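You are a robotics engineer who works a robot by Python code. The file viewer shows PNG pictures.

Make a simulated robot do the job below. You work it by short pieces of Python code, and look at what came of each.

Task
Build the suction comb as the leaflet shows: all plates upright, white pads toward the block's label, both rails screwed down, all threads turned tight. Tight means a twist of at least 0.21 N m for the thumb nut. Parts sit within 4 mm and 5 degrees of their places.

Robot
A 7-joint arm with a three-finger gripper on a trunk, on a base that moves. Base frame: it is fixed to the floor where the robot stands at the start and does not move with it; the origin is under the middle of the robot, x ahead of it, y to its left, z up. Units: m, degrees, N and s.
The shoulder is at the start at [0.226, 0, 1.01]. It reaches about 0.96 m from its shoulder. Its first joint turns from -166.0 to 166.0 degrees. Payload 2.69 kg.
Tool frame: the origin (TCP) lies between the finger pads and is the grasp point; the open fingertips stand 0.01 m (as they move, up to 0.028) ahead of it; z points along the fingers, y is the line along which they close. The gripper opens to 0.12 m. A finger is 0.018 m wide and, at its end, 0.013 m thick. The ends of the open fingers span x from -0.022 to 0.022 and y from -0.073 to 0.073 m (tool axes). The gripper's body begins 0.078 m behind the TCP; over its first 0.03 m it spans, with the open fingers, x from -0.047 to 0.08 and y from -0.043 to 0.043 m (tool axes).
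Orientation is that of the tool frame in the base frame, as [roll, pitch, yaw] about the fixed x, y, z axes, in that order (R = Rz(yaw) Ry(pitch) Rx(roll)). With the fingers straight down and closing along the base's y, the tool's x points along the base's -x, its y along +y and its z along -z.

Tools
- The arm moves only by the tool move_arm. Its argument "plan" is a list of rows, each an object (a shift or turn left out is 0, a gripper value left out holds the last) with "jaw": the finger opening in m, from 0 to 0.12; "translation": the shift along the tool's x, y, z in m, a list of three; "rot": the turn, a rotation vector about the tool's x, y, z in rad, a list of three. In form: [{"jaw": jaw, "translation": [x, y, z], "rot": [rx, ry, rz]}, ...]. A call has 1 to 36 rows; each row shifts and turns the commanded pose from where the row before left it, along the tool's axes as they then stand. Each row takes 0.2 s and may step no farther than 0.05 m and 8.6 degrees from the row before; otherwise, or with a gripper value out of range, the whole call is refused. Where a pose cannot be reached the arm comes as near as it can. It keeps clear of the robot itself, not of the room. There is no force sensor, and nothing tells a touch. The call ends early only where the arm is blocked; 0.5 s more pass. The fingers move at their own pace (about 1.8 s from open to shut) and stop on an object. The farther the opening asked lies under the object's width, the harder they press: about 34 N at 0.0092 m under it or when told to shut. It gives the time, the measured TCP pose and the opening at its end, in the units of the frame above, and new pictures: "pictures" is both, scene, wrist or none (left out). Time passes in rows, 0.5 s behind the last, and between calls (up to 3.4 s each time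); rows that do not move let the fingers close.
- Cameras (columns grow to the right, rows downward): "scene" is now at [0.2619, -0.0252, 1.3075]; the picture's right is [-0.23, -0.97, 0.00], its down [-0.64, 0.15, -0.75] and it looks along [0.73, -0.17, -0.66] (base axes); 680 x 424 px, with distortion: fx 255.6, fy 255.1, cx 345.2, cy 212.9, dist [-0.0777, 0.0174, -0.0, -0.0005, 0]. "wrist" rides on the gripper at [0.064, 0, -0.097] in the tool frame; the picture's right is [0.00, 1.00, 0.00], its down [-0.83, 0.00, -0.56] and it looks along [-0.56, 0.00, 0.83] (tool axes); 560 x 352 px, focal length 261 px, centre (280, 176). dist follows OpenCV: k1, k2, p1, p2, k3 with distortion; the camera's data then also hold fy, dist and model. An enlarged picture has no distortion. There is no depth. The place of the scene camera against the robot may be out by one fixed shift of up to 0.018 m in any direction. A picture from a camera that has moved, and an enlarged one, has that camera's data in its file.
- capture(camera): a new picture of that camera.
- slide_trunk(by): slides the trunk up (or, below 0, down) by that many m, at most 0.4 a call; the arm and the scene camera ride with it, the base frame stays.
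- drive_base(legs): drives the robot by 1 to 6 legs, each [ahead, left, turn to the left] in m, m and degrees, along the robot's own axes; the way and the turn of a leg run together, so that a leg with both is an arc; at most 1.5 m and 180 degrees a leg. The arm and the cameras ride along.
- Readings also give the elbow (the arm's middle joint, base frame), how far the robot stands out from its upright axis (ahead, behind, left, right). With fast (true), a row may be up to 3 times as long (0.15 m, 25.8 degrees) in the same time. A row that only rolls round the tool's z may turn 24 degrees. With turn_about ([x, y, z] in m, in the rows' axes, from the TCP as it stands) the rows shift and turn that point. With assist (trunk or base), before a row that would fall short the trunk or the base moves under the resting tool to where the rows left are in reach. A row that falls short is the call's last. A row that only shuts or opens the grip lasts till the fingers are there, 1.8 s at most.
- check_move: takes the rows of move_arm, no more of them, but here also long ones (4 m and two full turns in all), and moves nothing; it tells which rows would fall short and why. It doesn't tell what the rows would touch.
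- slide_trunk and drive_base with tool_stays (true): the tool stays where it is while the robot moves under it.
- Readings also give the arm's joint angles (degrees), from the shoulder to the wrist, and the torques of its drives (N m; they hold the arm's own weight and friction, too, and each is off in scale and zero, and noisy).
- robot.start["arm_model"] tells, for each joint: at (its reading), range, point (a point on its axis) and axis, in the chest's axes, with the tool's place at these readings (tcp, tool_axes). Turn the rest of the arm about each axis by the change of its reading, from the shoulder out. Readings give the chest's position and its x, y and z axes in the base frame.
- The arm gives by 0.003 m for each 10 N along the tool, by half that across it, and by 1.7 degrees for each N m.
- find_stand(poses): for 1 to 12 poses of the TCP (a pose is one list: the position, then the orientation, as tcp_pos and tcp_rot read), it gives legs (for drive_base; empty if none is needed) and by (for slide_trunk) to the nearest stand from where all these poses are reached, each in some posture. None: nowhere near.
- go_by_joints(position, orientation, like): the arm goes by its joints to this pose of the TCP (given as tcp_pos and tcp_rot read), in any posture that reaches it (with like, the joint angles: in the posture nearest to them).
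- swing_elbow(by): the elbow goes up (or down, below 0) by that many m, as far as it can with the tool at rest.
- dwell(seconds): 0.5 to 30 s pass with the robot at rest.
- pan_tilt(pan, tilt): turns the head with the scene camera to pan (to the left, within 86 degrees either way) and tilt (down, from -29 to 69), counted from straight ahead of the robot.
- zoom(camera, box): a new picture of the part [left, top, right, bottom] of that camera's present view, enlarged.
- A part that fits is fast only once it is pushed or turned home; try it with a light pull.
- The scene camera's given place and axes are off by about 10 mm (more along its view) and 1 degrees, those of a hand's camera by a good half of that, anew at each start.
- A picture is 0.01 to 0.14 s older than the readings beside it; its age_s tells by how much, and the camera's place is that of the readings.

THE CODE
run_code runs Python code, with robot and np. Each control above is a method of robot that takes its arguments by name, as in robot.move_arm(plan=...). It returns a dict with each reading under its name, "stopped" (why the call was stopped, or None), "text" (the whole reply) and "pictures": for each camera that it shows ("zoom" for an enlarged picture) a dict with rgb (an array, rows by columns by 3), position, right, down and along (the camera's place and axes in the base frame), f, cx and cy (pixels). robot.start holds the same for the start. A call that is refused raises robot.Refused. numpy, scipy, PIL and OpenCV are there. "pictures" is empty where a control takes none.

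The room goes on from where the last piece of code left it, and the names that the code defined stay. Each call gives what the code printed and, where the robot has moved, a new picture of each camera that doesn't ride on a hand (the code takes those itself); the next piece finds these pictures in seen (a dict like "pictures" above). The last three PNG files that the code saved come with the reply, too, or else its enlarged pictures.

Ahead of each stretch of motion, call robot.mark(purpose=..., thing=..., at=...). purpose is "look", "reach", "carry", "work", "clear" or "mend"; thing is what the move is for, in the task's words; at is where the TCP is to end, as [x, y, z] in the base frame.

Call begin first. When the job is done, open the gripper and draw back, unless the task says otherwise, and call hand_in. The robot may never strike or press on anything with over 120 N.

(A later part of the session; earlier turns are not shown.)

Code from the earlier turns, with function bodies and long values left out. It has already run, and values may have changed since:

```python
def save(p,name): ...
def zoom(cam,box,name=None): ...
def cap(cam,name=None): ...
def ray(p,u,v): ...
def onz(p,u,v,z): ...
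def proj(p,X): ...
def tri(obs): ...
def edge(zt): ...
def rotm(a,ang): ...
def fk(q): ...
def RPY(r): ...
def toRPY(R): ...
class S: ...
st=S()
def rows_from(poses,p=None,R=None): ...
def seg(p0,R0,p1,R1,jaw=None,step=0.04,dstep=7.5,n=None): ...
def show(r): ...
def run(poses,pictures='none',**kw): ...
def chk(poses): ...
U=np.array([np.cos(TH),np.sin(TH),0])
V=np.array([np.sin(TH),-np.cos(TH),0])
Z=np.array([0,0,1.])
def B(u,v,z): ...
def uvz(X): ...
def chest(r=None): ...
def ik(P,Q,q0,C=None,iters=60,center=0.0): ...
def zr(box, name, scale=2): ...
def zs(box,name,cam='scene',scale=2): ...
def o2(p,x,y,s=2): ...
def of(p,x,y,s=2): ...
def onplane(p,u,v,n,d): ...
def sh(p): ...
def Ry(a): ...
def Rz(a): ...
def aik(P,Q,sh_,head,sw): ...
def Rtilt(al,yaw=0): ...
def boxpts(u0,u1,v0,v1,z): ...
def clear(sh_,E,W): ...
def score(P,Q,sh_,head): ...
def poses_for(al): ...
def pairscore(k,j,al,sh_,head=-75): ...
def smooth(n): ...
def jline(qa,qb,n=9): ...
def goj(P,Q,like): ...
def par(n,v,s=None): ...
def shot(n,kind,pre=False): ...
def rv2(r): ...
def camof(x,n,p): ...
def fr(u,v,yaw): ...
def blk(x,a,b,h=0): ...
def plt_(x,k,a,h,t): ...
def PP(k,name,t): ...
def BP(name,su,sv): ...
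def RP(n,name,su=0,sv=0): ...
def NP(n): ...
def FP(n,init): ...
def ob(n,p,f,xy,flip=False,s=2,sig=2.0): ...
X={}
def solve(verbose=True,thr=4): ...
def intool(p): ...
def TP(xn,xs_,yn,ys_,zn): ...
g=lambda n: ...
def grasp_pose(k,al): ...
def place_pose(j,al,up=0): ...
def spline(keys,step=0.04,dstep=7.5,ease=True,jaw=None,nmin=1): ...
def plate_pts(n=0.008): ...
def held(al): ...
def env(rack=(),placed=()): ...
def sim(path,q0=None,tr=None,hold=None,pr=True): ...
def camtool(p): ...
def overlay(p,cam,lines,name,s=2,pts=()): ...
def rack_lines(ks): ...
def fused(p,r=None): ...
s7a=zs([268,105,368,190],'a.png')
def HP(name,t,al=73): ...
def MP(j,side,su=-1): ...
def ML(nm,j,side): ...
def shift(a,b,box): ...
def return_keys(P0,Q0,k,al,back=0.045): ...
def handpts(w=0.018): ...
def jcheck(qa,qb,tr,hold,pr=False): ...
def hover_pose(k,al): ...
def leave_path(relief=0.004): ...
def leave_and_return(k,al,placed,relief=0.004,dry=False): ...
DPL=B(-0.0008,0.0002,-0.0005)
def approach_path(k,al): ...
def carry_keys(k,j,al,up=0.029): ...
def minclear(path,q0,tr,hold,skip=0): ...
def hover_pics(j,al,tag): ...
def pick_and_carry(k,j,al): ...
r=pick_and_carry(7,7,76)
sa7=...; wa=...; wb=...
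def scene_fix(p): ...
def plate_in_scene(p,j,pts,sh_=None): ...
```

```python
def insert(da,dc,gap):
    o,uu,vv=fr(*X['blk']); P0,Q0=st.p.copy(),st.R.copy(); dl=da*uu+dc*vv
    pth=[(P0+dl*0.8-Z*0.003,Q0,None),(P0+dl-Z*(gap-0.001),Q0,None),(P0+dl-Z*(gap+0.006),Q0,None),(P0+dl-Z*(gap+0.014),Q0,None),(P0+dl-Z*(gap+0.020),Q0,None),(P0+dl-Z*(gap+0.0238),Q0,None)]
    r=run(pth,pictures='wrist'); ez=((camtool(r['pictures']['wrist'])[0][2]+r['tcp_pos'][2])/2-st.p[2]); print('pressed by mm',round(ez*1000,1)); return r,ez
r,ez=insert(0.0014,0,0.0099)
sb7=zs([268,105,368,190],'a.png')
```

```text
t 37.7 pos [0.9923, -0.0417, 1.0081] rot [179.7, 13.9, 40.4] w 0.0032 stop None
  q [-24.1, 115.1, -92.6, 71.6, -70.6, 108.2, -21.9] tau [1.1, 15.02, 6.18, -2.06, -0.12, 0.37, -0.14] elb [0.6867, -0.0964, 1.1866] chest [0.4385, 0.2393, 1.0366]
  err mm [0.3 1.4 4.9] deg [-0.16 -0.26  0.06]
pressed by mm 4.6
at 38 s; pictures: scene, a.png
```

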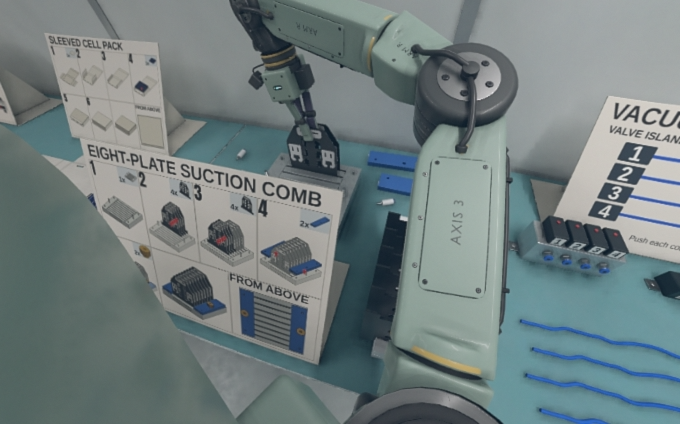

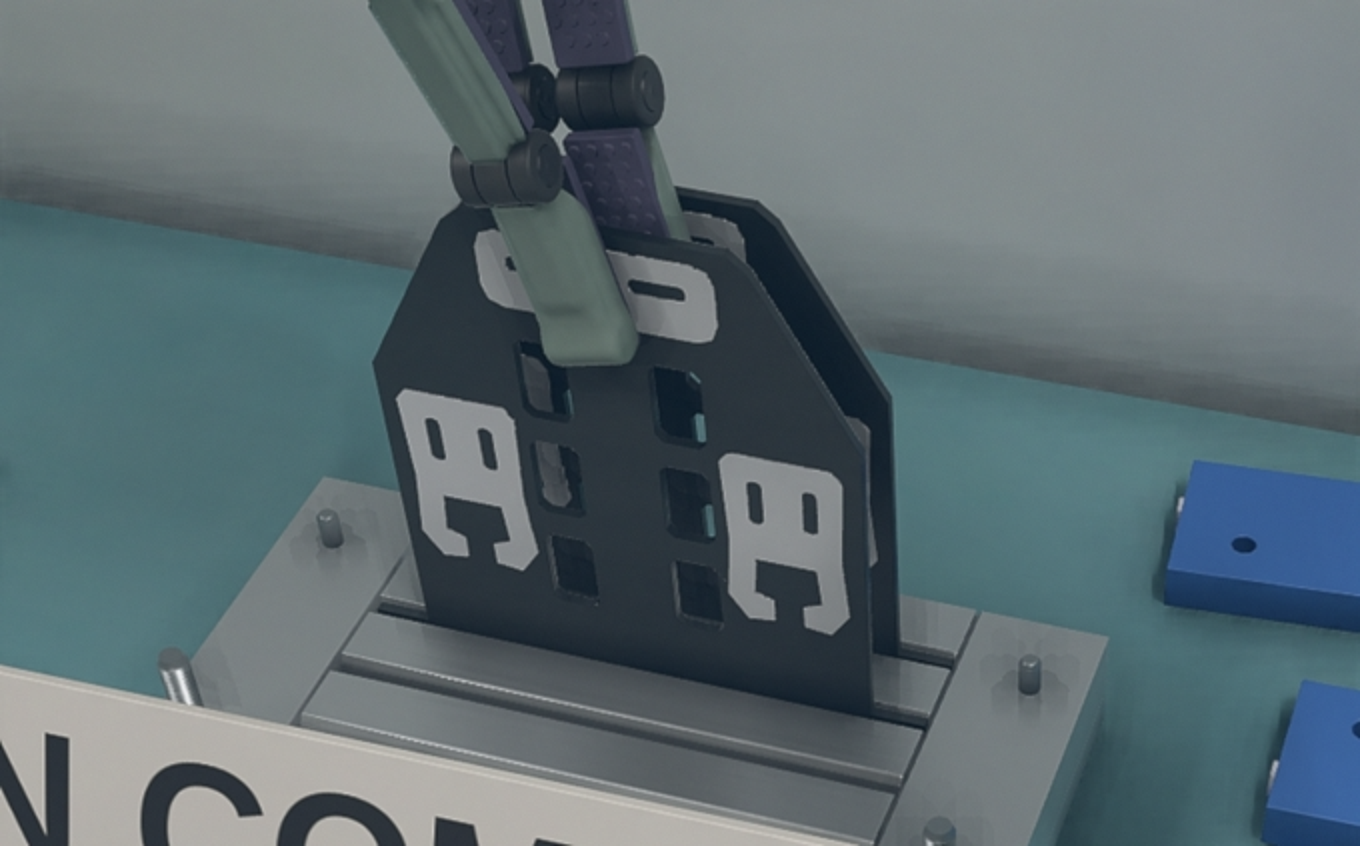

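```python
REFa,REFb=wa,wb
DPL=B(0.0003,0.0002,-0.0005)
def rack_check(k):
    p=fused(zoom('wrist',[110,20,350,171])); overlay(p,camof(X,'w10',p),rack_lines([k]),'d%d.png'%k); return p
def compare(wa,wb):
    print('slots end',shift(REFa,wa,(310,540,470,640)),'slots mid',shift(REFa,wa,(360,40,470,200)),'plate t',shift(REFb,wb,(532,590,572,640)),'plate T',shift(REFb,wb,(548,215,584,280)),'plate S',shift(REFa,wa,(538,30,590,200)))
r=leave_and_return(6,76,[7,8],relief=0.004)
if r:
    rack_check(6); r=pick_and_carry(6,6,76)
if r: wa,wb=hover_pics(6,76,'h6'); sa6=zs([268,105,368,190],'c.png'); compare(wa,wb); print(scene_fix(sa6),shift(sa7,sa6,(370,280,530,480)))
```

```text
joint way (np.float64(0.026), np.float64(0.045), np.float64(0.026)) [-11. 119. -84.  79. -65. 107. -25.] [  70.  116. -100.  102.    4.   87. -104.] 8.335512934838815e-06
every row is in reach
t 39.7 pos [0.942, -0.0789, 1.064] rot [-179.9, 6.9, 40.6] w 0.0179 stop None
  q [-10.3, 118.7, -83.4, 78.7, -65.6, 107.3, -24.4] tau [-0.45, 16.98, 9.02, -3.76, 0.0, 0.23, -0.16] elb [0.6166, -0.1306, 1.2099] chest [0.4387, 0.2389, 1.0362]
  err mm [-1.7  0.   0.8] deg [ 0.14 -0.01  0.18]
t 43.0 pos [0.5753, -0.2124, 1.0329] rot [-179.8, -70.0, 41.1] w 0.0179 stop None
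  q [70.7, 110.8, -95.7, 101.8, -0.1, 86.4, -98.7] tau [-0.33, 13.46, 10.01, -2.99, 1.58, 0.31, -0.12] elb [0.1952, -0.0712, 1.1602] chest [0.4383, 0.2401, 1.0359]
  err mm [ 0.1 -0.2 -0.2] deg [ 0.05  0.05 -0.02]
arm 0.052 part [0.061 0.043 0.026 0.009 0.008 0.008 0.008] hand 0.015 err 0.0000 elbow z 1.10 [  74.  102. -104.  117.   -5.   74. -105.]
arm 0.042 part [0.017 0.022 0.018 0.011 0.008 0.012 0.027 0.042 0.053 0.06  0.044 0.032 0.029 0.028 0.026 0.02  0.009] hand 0.007 err 0.0000 elbow z 1.11 [-23. 121. -94.  74. -64. 108. -21.]
t 45.5 pos [0.6, -0.1392, 0.9377] rot [-179.8, -76.1, 40.9] w 0.0031 stop None
  q [75.0, 98.6, -101.9, 117.3, -8.3, 74.0, -101.4] tau [0.86, 12.02, 9.44, 0.56, 1.37, 1.05, -0.11] elb [0.1612, -0.0563, 1.0845] chest [0.4386, 0.2396, 1.0374]
  err mm [ 0.7  0.6 -0.4] deg [ 0.1  -0.04 -0.22]
every row is in reach
t 49.6 pos [0.9765, -0.0256, 1.0381] rot [180.0, 14.1, 40.4] w 0.0031 stop None
  q [-23.3, 118.1, -90.4, 73.7, -67.5, 110.6, -19.5] tau [0.04, 18.52, 8.56, -4.35, -0.08, 0.48, -0.1] elb [0.6786, -0.0936, 1.2064] chest [0.4379, 0.2394, 1.0352]
  err mm [ 0.3 -0.6  1.2] deg [-0.06  0.08 -0.01]
slots end [-2.28 -1.46  0.83] slots mid [-0.69 50.    0.93] plate t [-0.17 -0.05  0.97] plate T [ 0.15 -4.87  0.97] plate S [ -0.09 -20.1    0.97]
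[-0.47 -2.56] [-47.9  50.    0.9]
at 50 s; pictures: scene, a.png, b.png, c.png
```

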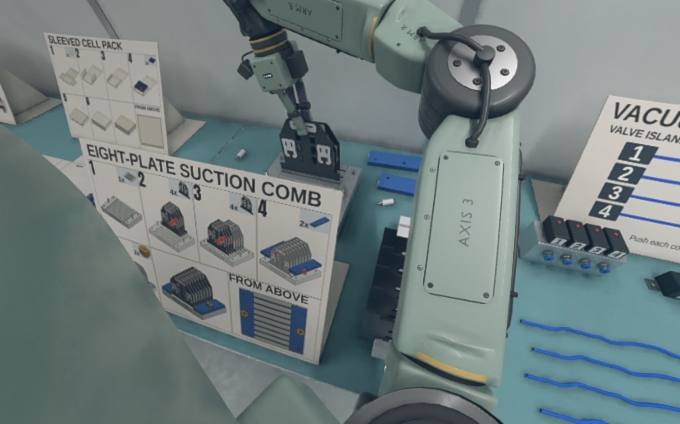

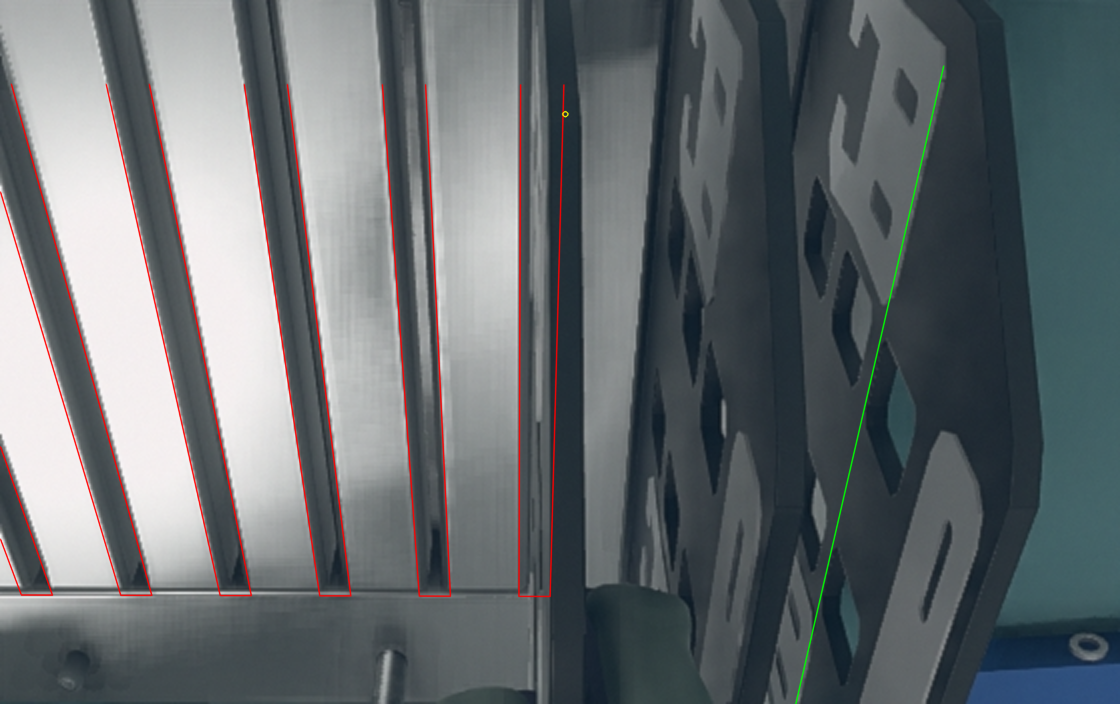

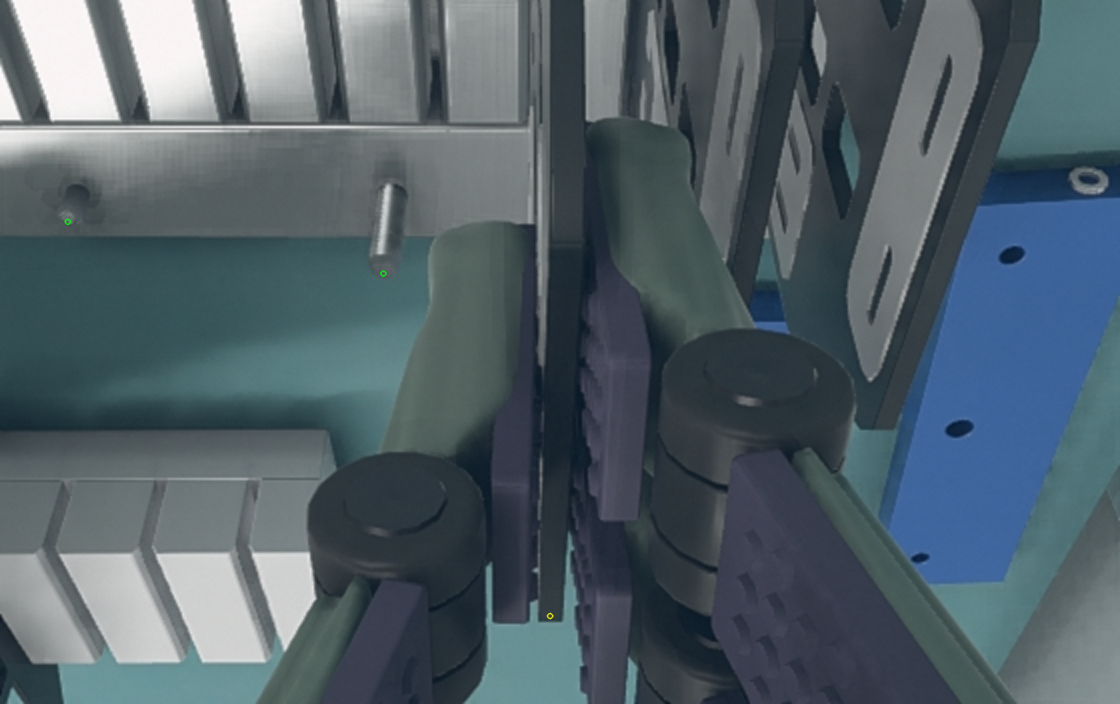

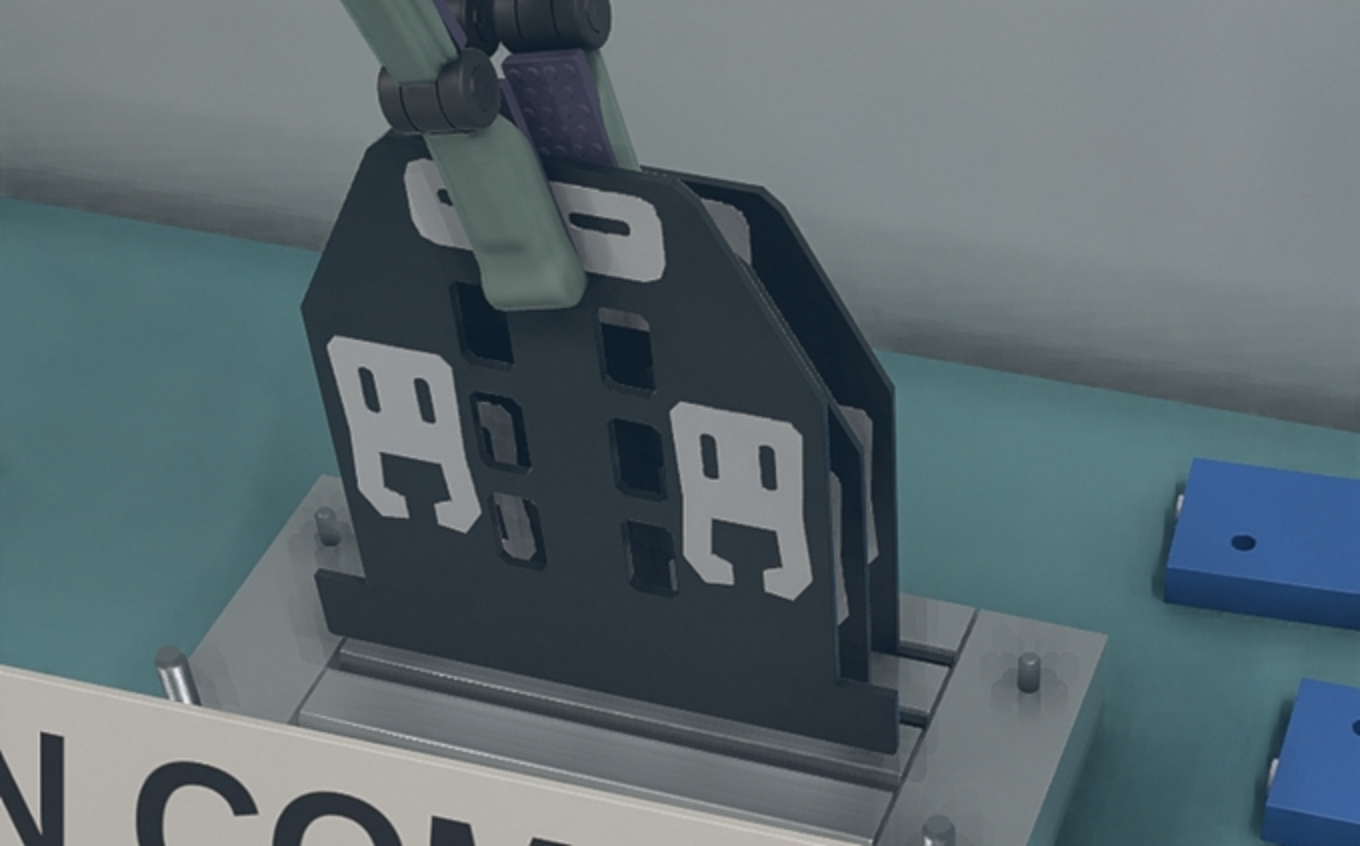

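```python
plate_in_scene(sa6,6,[(328,632),(896,754)]); plate_in_scene(sa6,6,[(301,307),(827,401)])
```

```text
(328, 632) along 0.0770 up 0.0114
(896, 754) along -0.0781 up 0.0120
shift [-0.47 -2.56] mean [-0.0006  0.0117]
(301, 307) along 0.0620 up 0.1130
(827, 401) along -0.0640 up 0.1149
shift [-0.47 -2.56] mean [-0.001  0.114]
at 50 s; pictures: none, as the robot has not moved
```

```python
r,ez=insert(0.0007,-0.0004,0.0102)
sb6=zs([268,105,368,190],'a.png')
def carry_keys(k,j,al,up=0.029):
    P0,Q0=grasp_pose(k,al); P1,Q1=place_pose(j,al,up); P1=P1+DPL; a,b=uvz(P0),uvz(P1); yw=np.degrees(X['blk'][2])
    vm=b[1]-0.006; zc=1.09
    return [(P0,Q0),(P0+Z*0.055,Q0),(B(a[0]+0.015,a[1]+0.5*(vm-a[1]),1.062),Rtilt(al-24,yw)),(B(0.47,vm-0.008,zc),Rtilt(al-62,yw)),(B(0.62,b[1]-0.004,zc-0.014),Rtilt(al-87,yw)),(B(b[0]-0.018,b[1]-0.001,b[2]+0.014),Q1),(P1,Q1)]
c,A=chest(); s_=c+A@np.array([0.1,0,0])
for k in (5,4,3,2,1):
    Pg,Qg=grasp_pose(k,76); q0=aik(Pg,Qg,s_,-76.9,[80])[0][0]; print(k,np.round(q0))
    minclear(spline(carry_keys(k,k,76),step=0.04,dstep=7.5),q0,env(range(1,k),range(k+1,9)),held(76)(plate_pts()[1]),skip=1)
```

```text
t 51.1 pos [0.9777, -0.0238, 1.0093] rot [179.9, 14.1, 40.3] w 0.0031 stop None
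  q [-22.5, 116.0, -91.5, 77.1, -68.7, 107.7, -17.6] tau [0.49, 13.15, 6.3, -2.02, 0.11, -0.55, -0.08] elb [0.6773, -0.1012, 1.1923] chest [0.4374, 0.2398, 1.0355]
  err mm [1.3 0.5 6.4] deg [-0.14  0.01 -0.09]
pressed by mm 5.8
5 [  80.   96. -100.  121.  -12.   75.  -98.]
arm 0.044 part [0.02  0.034 0.034 0.03  0.026 0.024 0.023 0.03  0.037 0.041 0.044 0.032 0.025 0.018 0.013 0.015 0.009] hand 0.007 err 0.0000 elbow z 1.08 [-22. 121. -92.  79. -63. 108. -17.]
4 [  86.   96. -100.  125.  -13.   77.  -99.]
arm 0.046 part [0.019 0.034 0.034 0.03  0.026 0.024 0.022 0.022 0.023 0.025 0.027 0.032 0.029 0.023 0.016 0.016 0.009] hand 0.007 err 0.0000 elbow z 1.08 [-20. 122. -90.  84. -62. 107. -13.]
3 [  91.   96. -100.  129.  -13.   79.  -99.]
arm 0.048 part [0.019 0.034 0.033 0.03  0.026 0.024 0.022 0.022 0.022 0.023 0.024 0.031 0.029 0.028 0.026 0.02  0.009] hand 0.007 err 0.0000 elbow z 1.08 [-19. 122. -88.  88. -60. 107.  -9.]
2 [  97.   96. -100.  132.  -14.   81. -100.]
arm 0.050 part [0.019 0.034 0.033 0.03  0.026 0.024 0.022 0.022 0.022 0.023 0.024 0.031 0.029 0.028 0.026 0.02  0.009] hand 0.007 err 0.0000 elbow z 1.08 [-18. 122. -86.  92. -59. 106.  -5.]
1 [ 103.   97. -100.  134.  -16.   84. -101.]
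arm 0.090 part [0.016 0.033 0.034 0.03  0.027 0.025 0.023 0.022 0.022 0.022 0.023 0.024 0.031 0.029 0.028 0.025 0.015 0.009] hand 0.007 err 0.0000 elbow z 1.08 [-17. 123. -84.  96. -57. 106.  -2.]
at 51 s; pictures: scene, a.png
```

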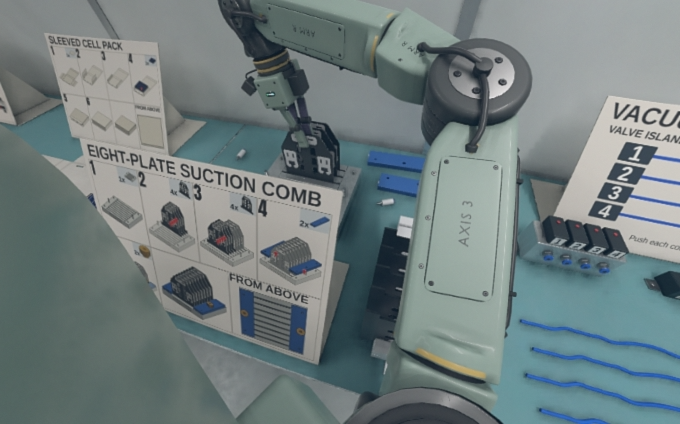

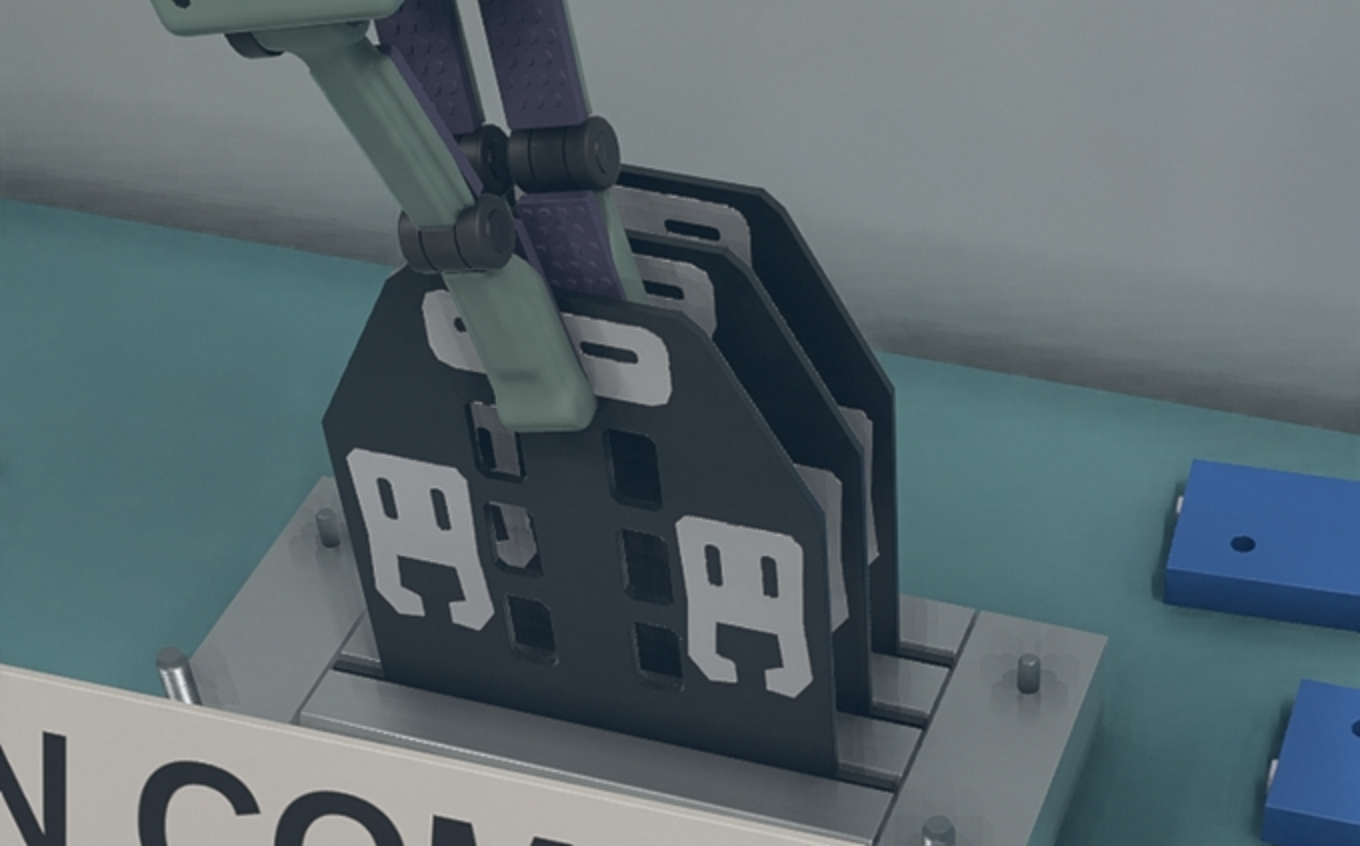

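```python
DPL=B(0.0008,0.0,-0.0005)
def compare(wa,wb):
    print('slots end',shift(REFa,wa,(400,540,470,630)),'plate t',shift(REFb,wb,(532,590,572,640)),'plate T',shift(REFb,wb,(548,215,584,280)))
r=leave_and_return(5,76,[6,7,8],relief=0.005)
if r:
    rack_check(5); r=pick_and_carry(5,5,76)
if r: wa,wb=hover_pics(5,76,'h5'); sa5=zs([268,105,368,190],'c.png'); compare(wa,wb)
```

```text
joint way (np.float64(0.027), np.float64(0.046), np.float64(0.026)) [ -9. 119. -82.  83. -64. 107. -21.] [  75.  116.  -98.  106.    4.   87. -104.] 7.4464057075982035e-06
every row is in reach
t 52.9 pos [0.9279, -0.0593, 1.0655] rot [-179.9, 6.8, 40.4] w 0.0179 stop None
  q [-8.4, 119.4, -81.5, 83.6, -63.8, 106.9, -20.8] tau [-0.58, 15.42, 8.99, -3.88, -0.02, 0.22, -0.11] elb [0.6081, -0.133, 1.2164] chest [0.4378, 0.2394, 1.0352]
  err mm [-0.3  0.8  1.6] deg [ 0.21 -0.09 -0.02]
t 57.1 pos [0.5533, -0.1872, 1.035] rot [-179.9, -70.2, 41.1] w 0.0179 stop None
  q [76.0, 110.9, -94.5, 106.3, -0.5, 86.8, -99.2] tau [0.39, 13.46, 10.17, -2.99, 1.63, 0.32, -0.08] elb [0.1808, -0.0432, 1.1661] chest [0.438, 0.2392, 1.0365]
  err mm [-0.8  1.   1.9] deg [ 0.16 -0.13 -0.12]
arm 0.081 part [0.061 0.043 0.026 0.009 0.008 0.008 0.008] hand 0.015 err 0.0000 elbow z 1.10 [  79.  102. -104.  121.   -7.   74. -105.]
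arm 0.044 part [0.02  0.034 0.034 0.03  0.026 0.024 0.023 0.03  0.037 0.041 0.044 0.032 0.025 0.018 0.012 0.015 0.009] hand 0.007 err 0.0000 elbow z 1.12 [-22. 121. -92.  79. -63. 108. -16.]
t 60.2 pos [0.5775, -0.1165, 0.9407] rot [-179.8, -76.1, 41.0] w 0.0031 stop None
  q [80.0, 98.8, -101.8, 121.3, -9.2, 74.9, -101.6] tau [-0.36, 12.2, 8.67, -0.36, 1.03, 0.32, -0.19] elb [0.1463, -0.0311, 1.0881] chest [0.4391, 0.2391, 1.0391]
  err mm [-0.7 -0.7  2.6] deg [ 0.1  -0.04 -0.12]
every row is in reach
t 64.1 pos [0.9599, -0.006, 1.0387] rot [179.8, 13.9, 40.4] w 0.0031 stop None
  q [-21.4, 118.8, -88.7, 79.2, -65.6, 109.7, -15.4] tau [0.66, 17.03, 9.62, -3.92, -0.15, 0.35, -0.09] elb [0.6715, -0.0959, 1.2129] chest [0.4379, 0.2401, 1.0363]
  err mm [-1.   0.3  1.8] deg [-0.08 -0.2   0.04]
slots end [-2.24  2.2   0.91] plate t [0.07 7.17 0.91] plate T [ 1.3  12.59  0.88]
at 64 s; pictures: scene, a.png, b.png, c.png
```

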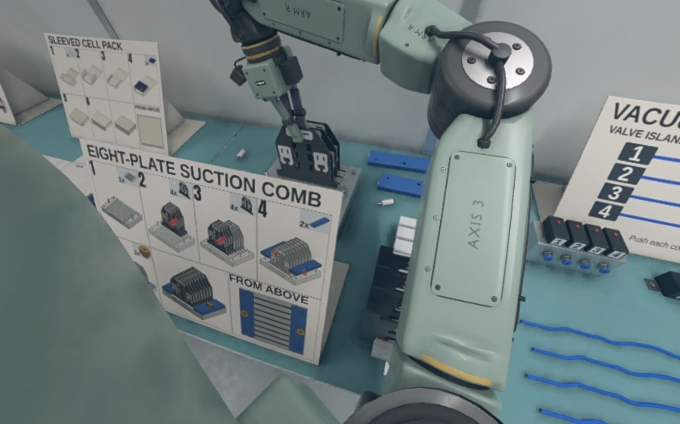

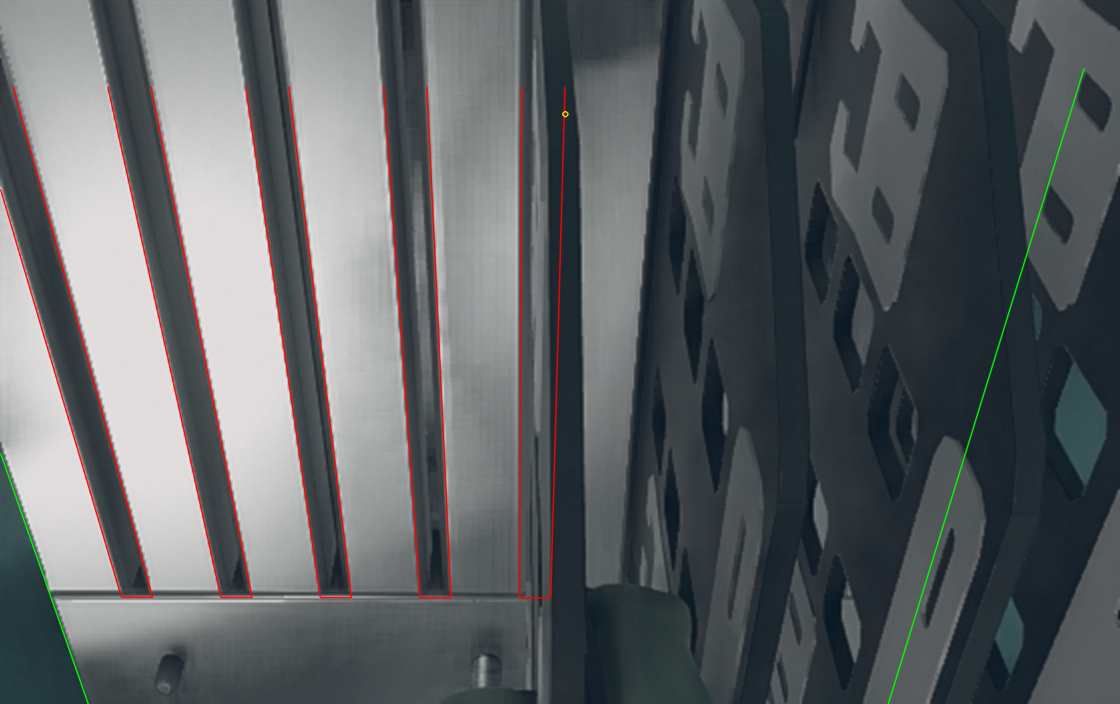

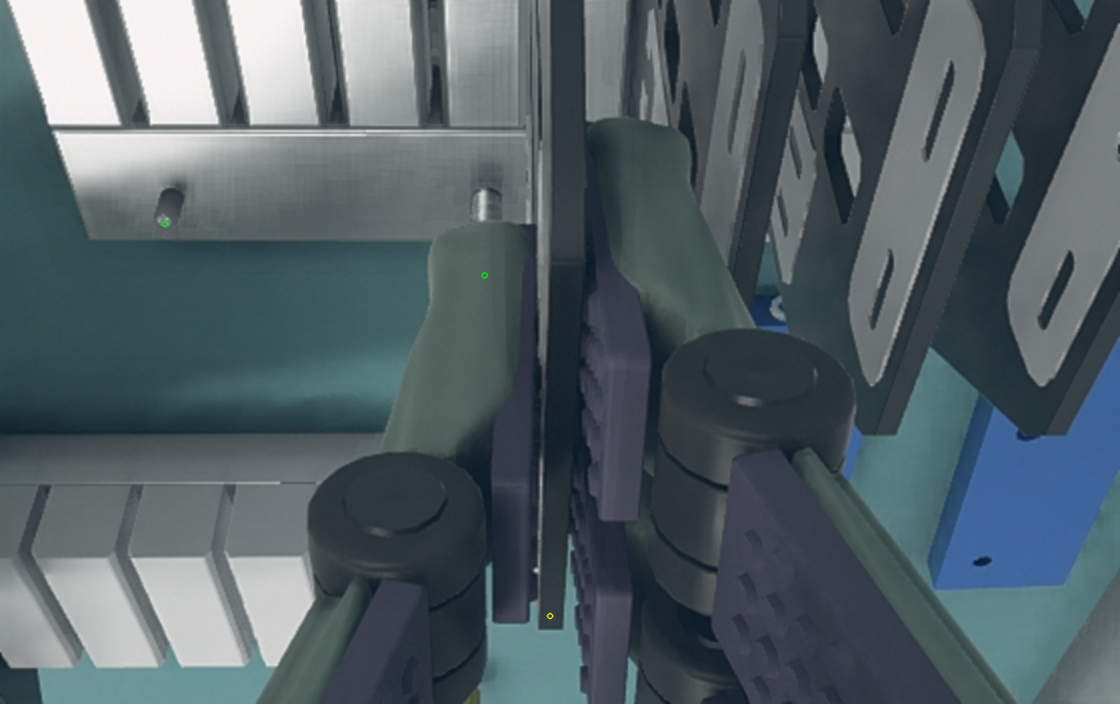

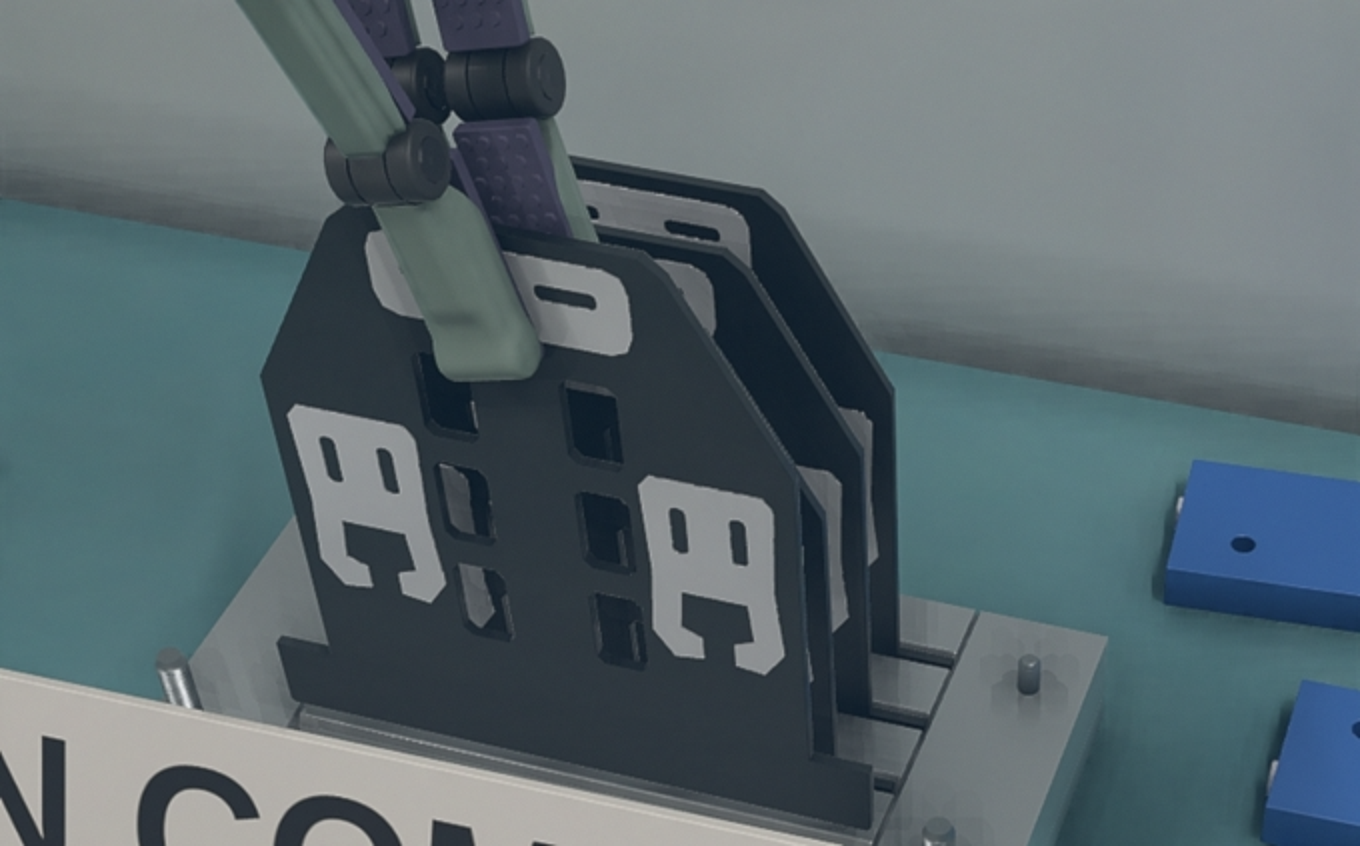

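```python
plate_in_scene(sa5,5,[(291,701),(871,829)]); plate_in_scene(sa5,5,[(260,376),(798,474)])
```

```text
(291, 701) along 0.0762 up 0.0095
(871, 829) along -0.0794 up 0.0101
shift [-0.64 -0.84] mean [-0.0016  0.0098]
(260, 376) along 0.0605 up 0.1119
(798, 474) along -0.0656 up 0.1142
shift [-0.64 -0.84] mean [-0.0025  0.1131]
at 64 s; pictures: none, as the robot has not moved
```

```python
r,ez=insert(0.0017,-0.0004,0.009)
sb5=zs([268,105,368,190],'a.png')
```

```text
t 65.5 pos [0.9607, -0.0055, 1.0084] rot [179.7, 14.0, 40.4] w 0.0031 stop None
  q [-21.0, 116.7, -90.0, 82.3, -66.9, 107.1, -13.6] tau [0.01, 14.62, 7.7, -3.43, -0.12, 0.46, -0.21] elb [0.6709, -0.1032, 1.2015] chest [0.4378, 0.2403, 1.0364]
  err mm [-1.2 -0.6  4.3] deg [-0.22 -0.19  0.06]
pressed by mm 4.5
at 66 s; pictures: scene, a.png
```

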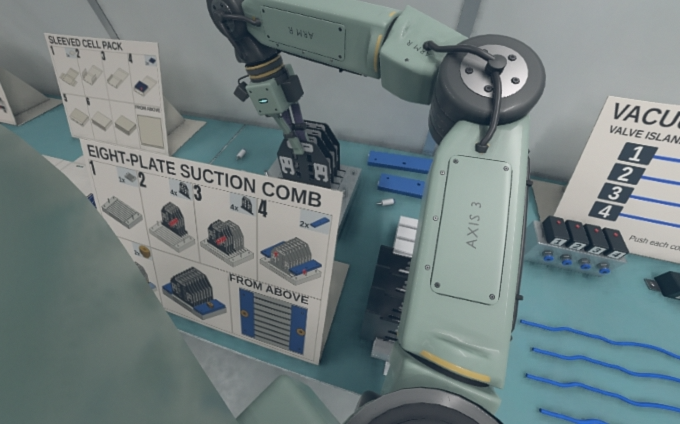

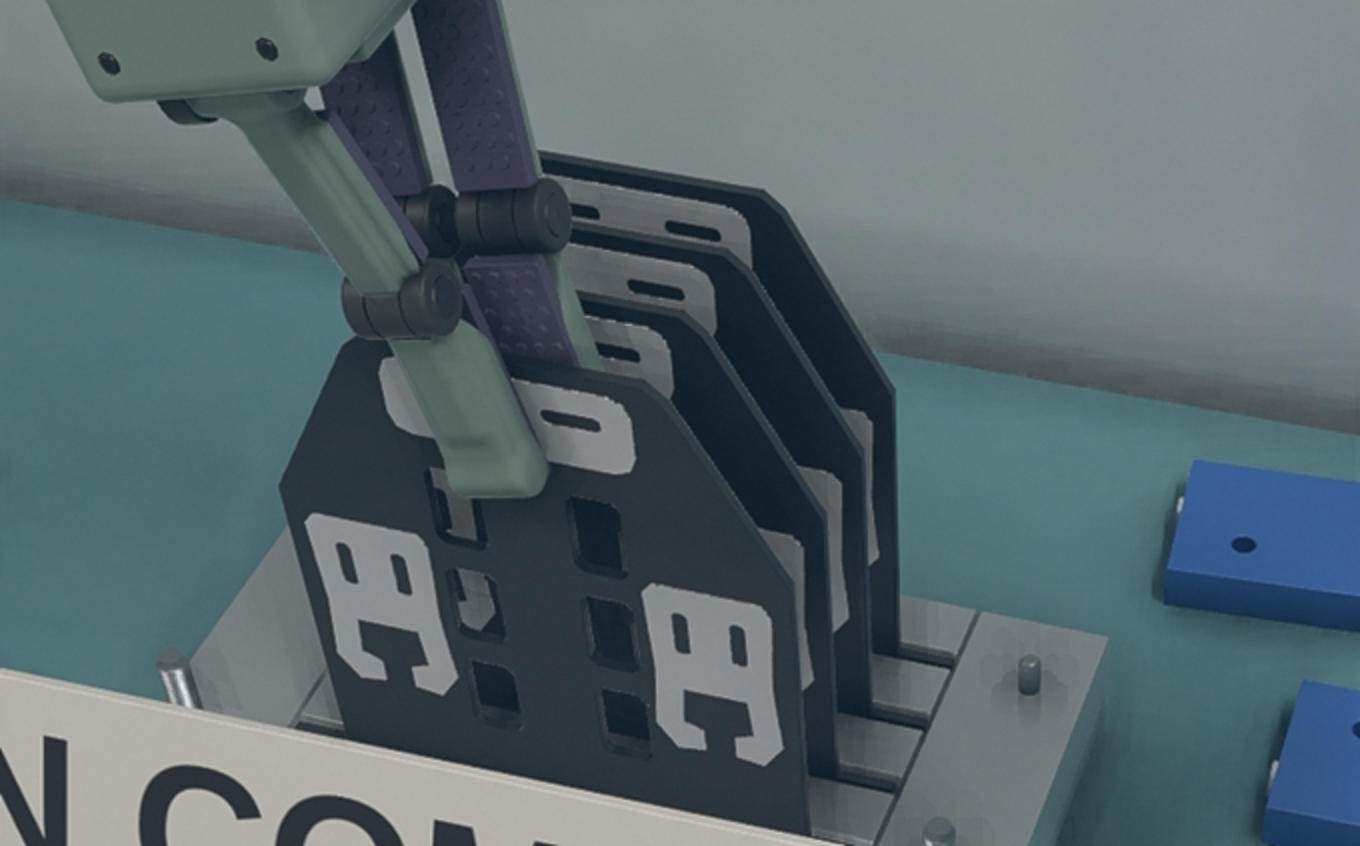

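```python
DPL=B(0.0013,-0.0003,-0.0005)
def nxt(k,relief=0.004):
    global wa,wb,sh_pic
    r=leave_and_return(k,76,list(range(k+1,9)),relief=relief)
    if r:
        rack_check(k); r=pick_and_carry(k,k,76)
    if r: wa,wb=hover_pics(k,76,'h%d'%k); sh_pic=zs([268,105,368,190],'c.png'); compare(wa,wb)
nxt(4)
```

```text
joint way (np.float64(0.027), np.float64(0.048), np.float64(0.025)) [ -7. 120. -80.  88. -62. 106. -17.] [  80.  117.  -97.  110.    3.   88. -105.] 6.77747550674005e-06
every row is in reach
t 67.0 pos [0.914, -0.04, 1.066] rot [179.9, 6.7, 40.7] w 0.018 stop None
  q [-6.8, 119.7, -79.5, 88.4, -62.3, 106.3, -17.0] tau [0.1, 14.4, 9.11, -4.39, 0.03, 0.26, -0.22] elb [0.6021, -0.1362, 1.2208] chest [0.438, 0.2403, 1.0363]
  err mm [0.4 0.7 1.9] deg [ 0.12 -0.29  0.3 ]
t 70.8 pos [0.5333, -0.1645, 1.0336] rot [179.7, -70.2, 41.3] w 0.018 stop None
  q [81.4, 111.2, -93.3, 110.6, -0.8, 87.5, -100.0] tau [-0.16, 12.51, 9.87, -2.54, 1.53, 0.34, -0.12] elb [0.1633, -0.015, 1.1652] chest [0.4378, 0.2402, 1.0367]
  err mm [ 0.3 -0.3  0.5] deg [ 0.06 -0.22 -0.29]
arm 0.089 part [0.061 0.043 0.026 0.009 0.008 0.008 0.008] hand 0.015 err 0.0000 elbow z 1.11 [  84.  102. -104.  125.   -8.   76. -106.]
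arm 0.047 part [0.017 0.033 0.034 0.03  0.027 0.024 0.023 0.022 0.022 0.024 0.025 0.028 0.031 0.029 0.022 0.016 0.017 0.009] hand 0.008 err 0.0000 elbow z 1.12 [-20. 122. -90.  84. -62. 107. -13.]
t 73.2 pos [0.5565, -0.091, 0.9398] rot [-179.7, -76.2, 41.0] w 0.0031 stop None
  q [85.3, 99.0, -101.7, 125.2, -10.3, 76.2, -102.0] tau [0.43, 10.98, 8.76, 0.38, 1.39, 0.31, -0.15] elb [0.1336, -0.0002, 1.085] chest [0.4379, 0.2402, 1.0364]
  err mm [-0.6  0.8  1.7] deg [ 0.19 -0.1  -0.02]
every row is in reach
t 77.5 pos [0.9447, 0.0122, 1.0377] rot [-179.9, 14.0, 40.3] w 0.0031 stop None
  q [-19.9, 118.5, -86.1, 84.2, -64.5, 109.9, -10.9] tau [0.52, 16.35, 9.76, -3.92, -0.11, 0.34, -0.18] elb [0.6657, -0.1036, 1.212] chest [0.4378, 0.2402, 1.0367]
  err mm [-0.8 -0.3  0.8] deg [ 0.07  0.06 -0.13]
slots end [3.65 2.1  0.93] plate t [1.33 9.56 0.88] plate T [3.69 7.23 0.86]
at 77 s; pictures: scene, a.png, b.png, c.png
```

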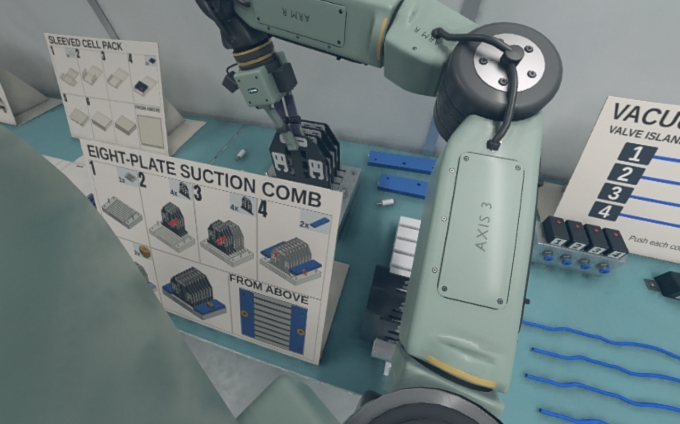

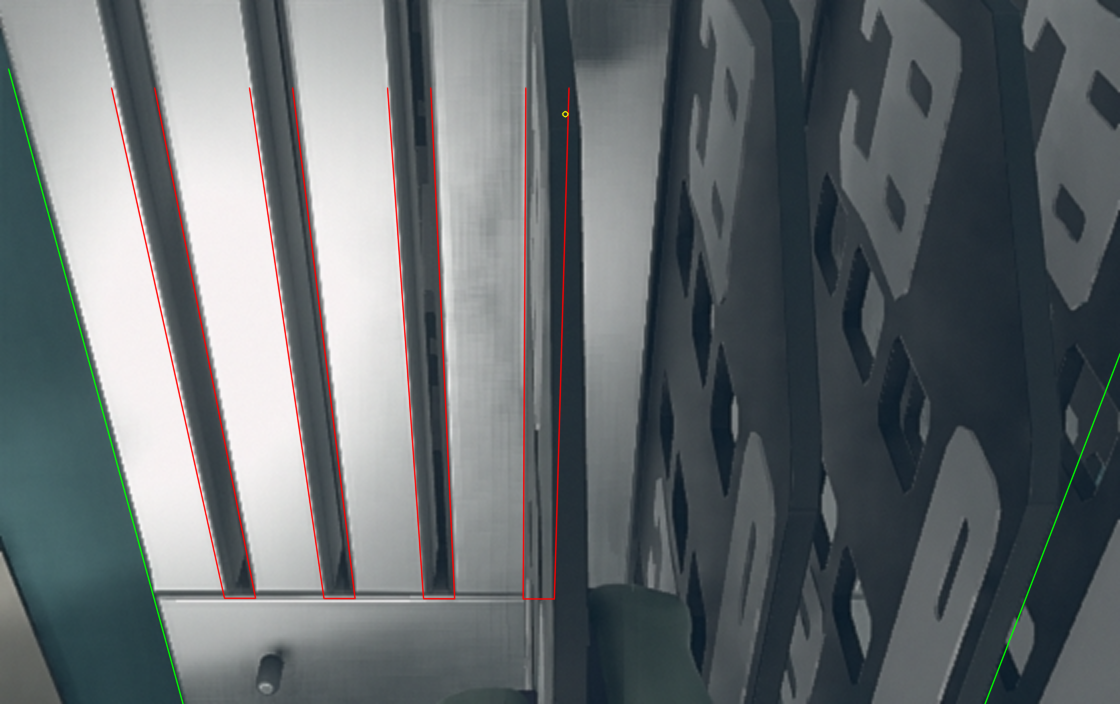

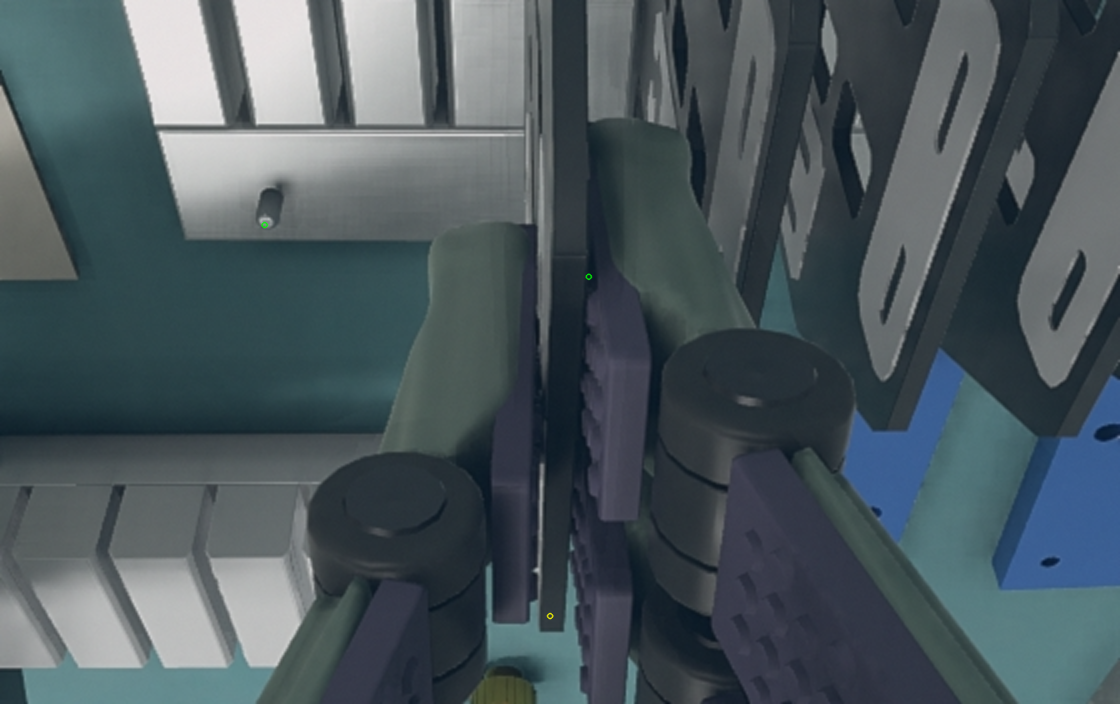

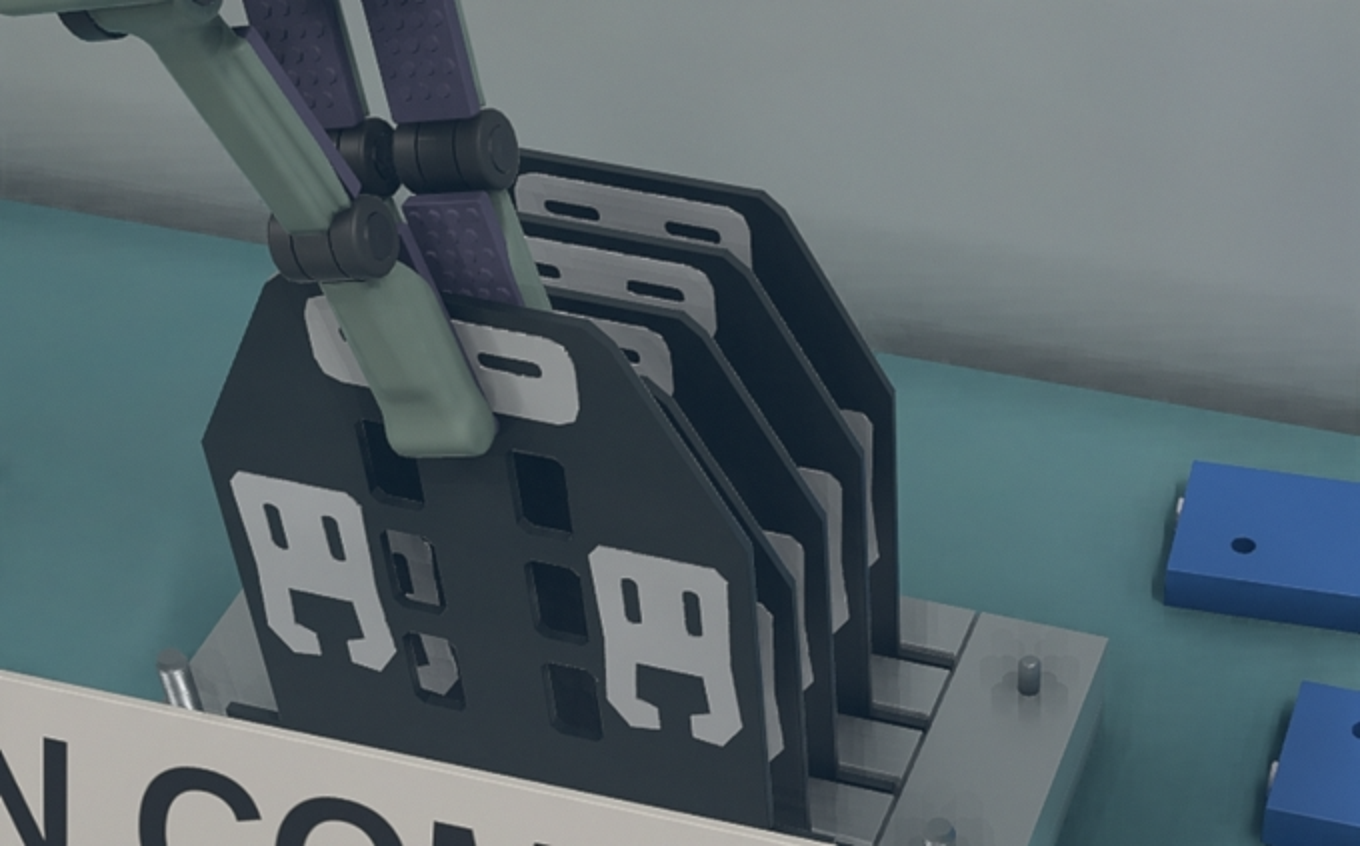

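```python
plate_in_scene(sh_pic,4,[(201,442),(749,548)])
r,ez=insert(0.0011,0.0005,0.009)
sb4=zs([268,105,368,190],'a.png'); wi=zs([170,0,410,151],'b.png',cam='wrist')
```

```text
(201, 442) along 0.0626 up 0.1115
(749, 548) along -0.0631 up 0.1131
shift [-0.45  0.09] mean [-0.0002  0.1123]
t 79.2 pos [0.9458, 0.0111, 1.007] rot [-179.9, 13.9, 40.4] w 0.0031 stop None
  q [-19.6, 116.3, -87.7, 86.7, -66.2, 107.2, -9.8] tau [-0.4, 15.02, 8.29, -3.4, -0.01, 0.29, -0.18] elb [0.6641, -0.1098, 1.1999] chest [0.4377, 0.2403, 1.0367]
  err mm [-0.9 -1.8  2.9] deg [ 0.14 -0.01 -0.03]
pressed by mm 3.1
at 79 s; pictures: scene, a.png, b.png
```

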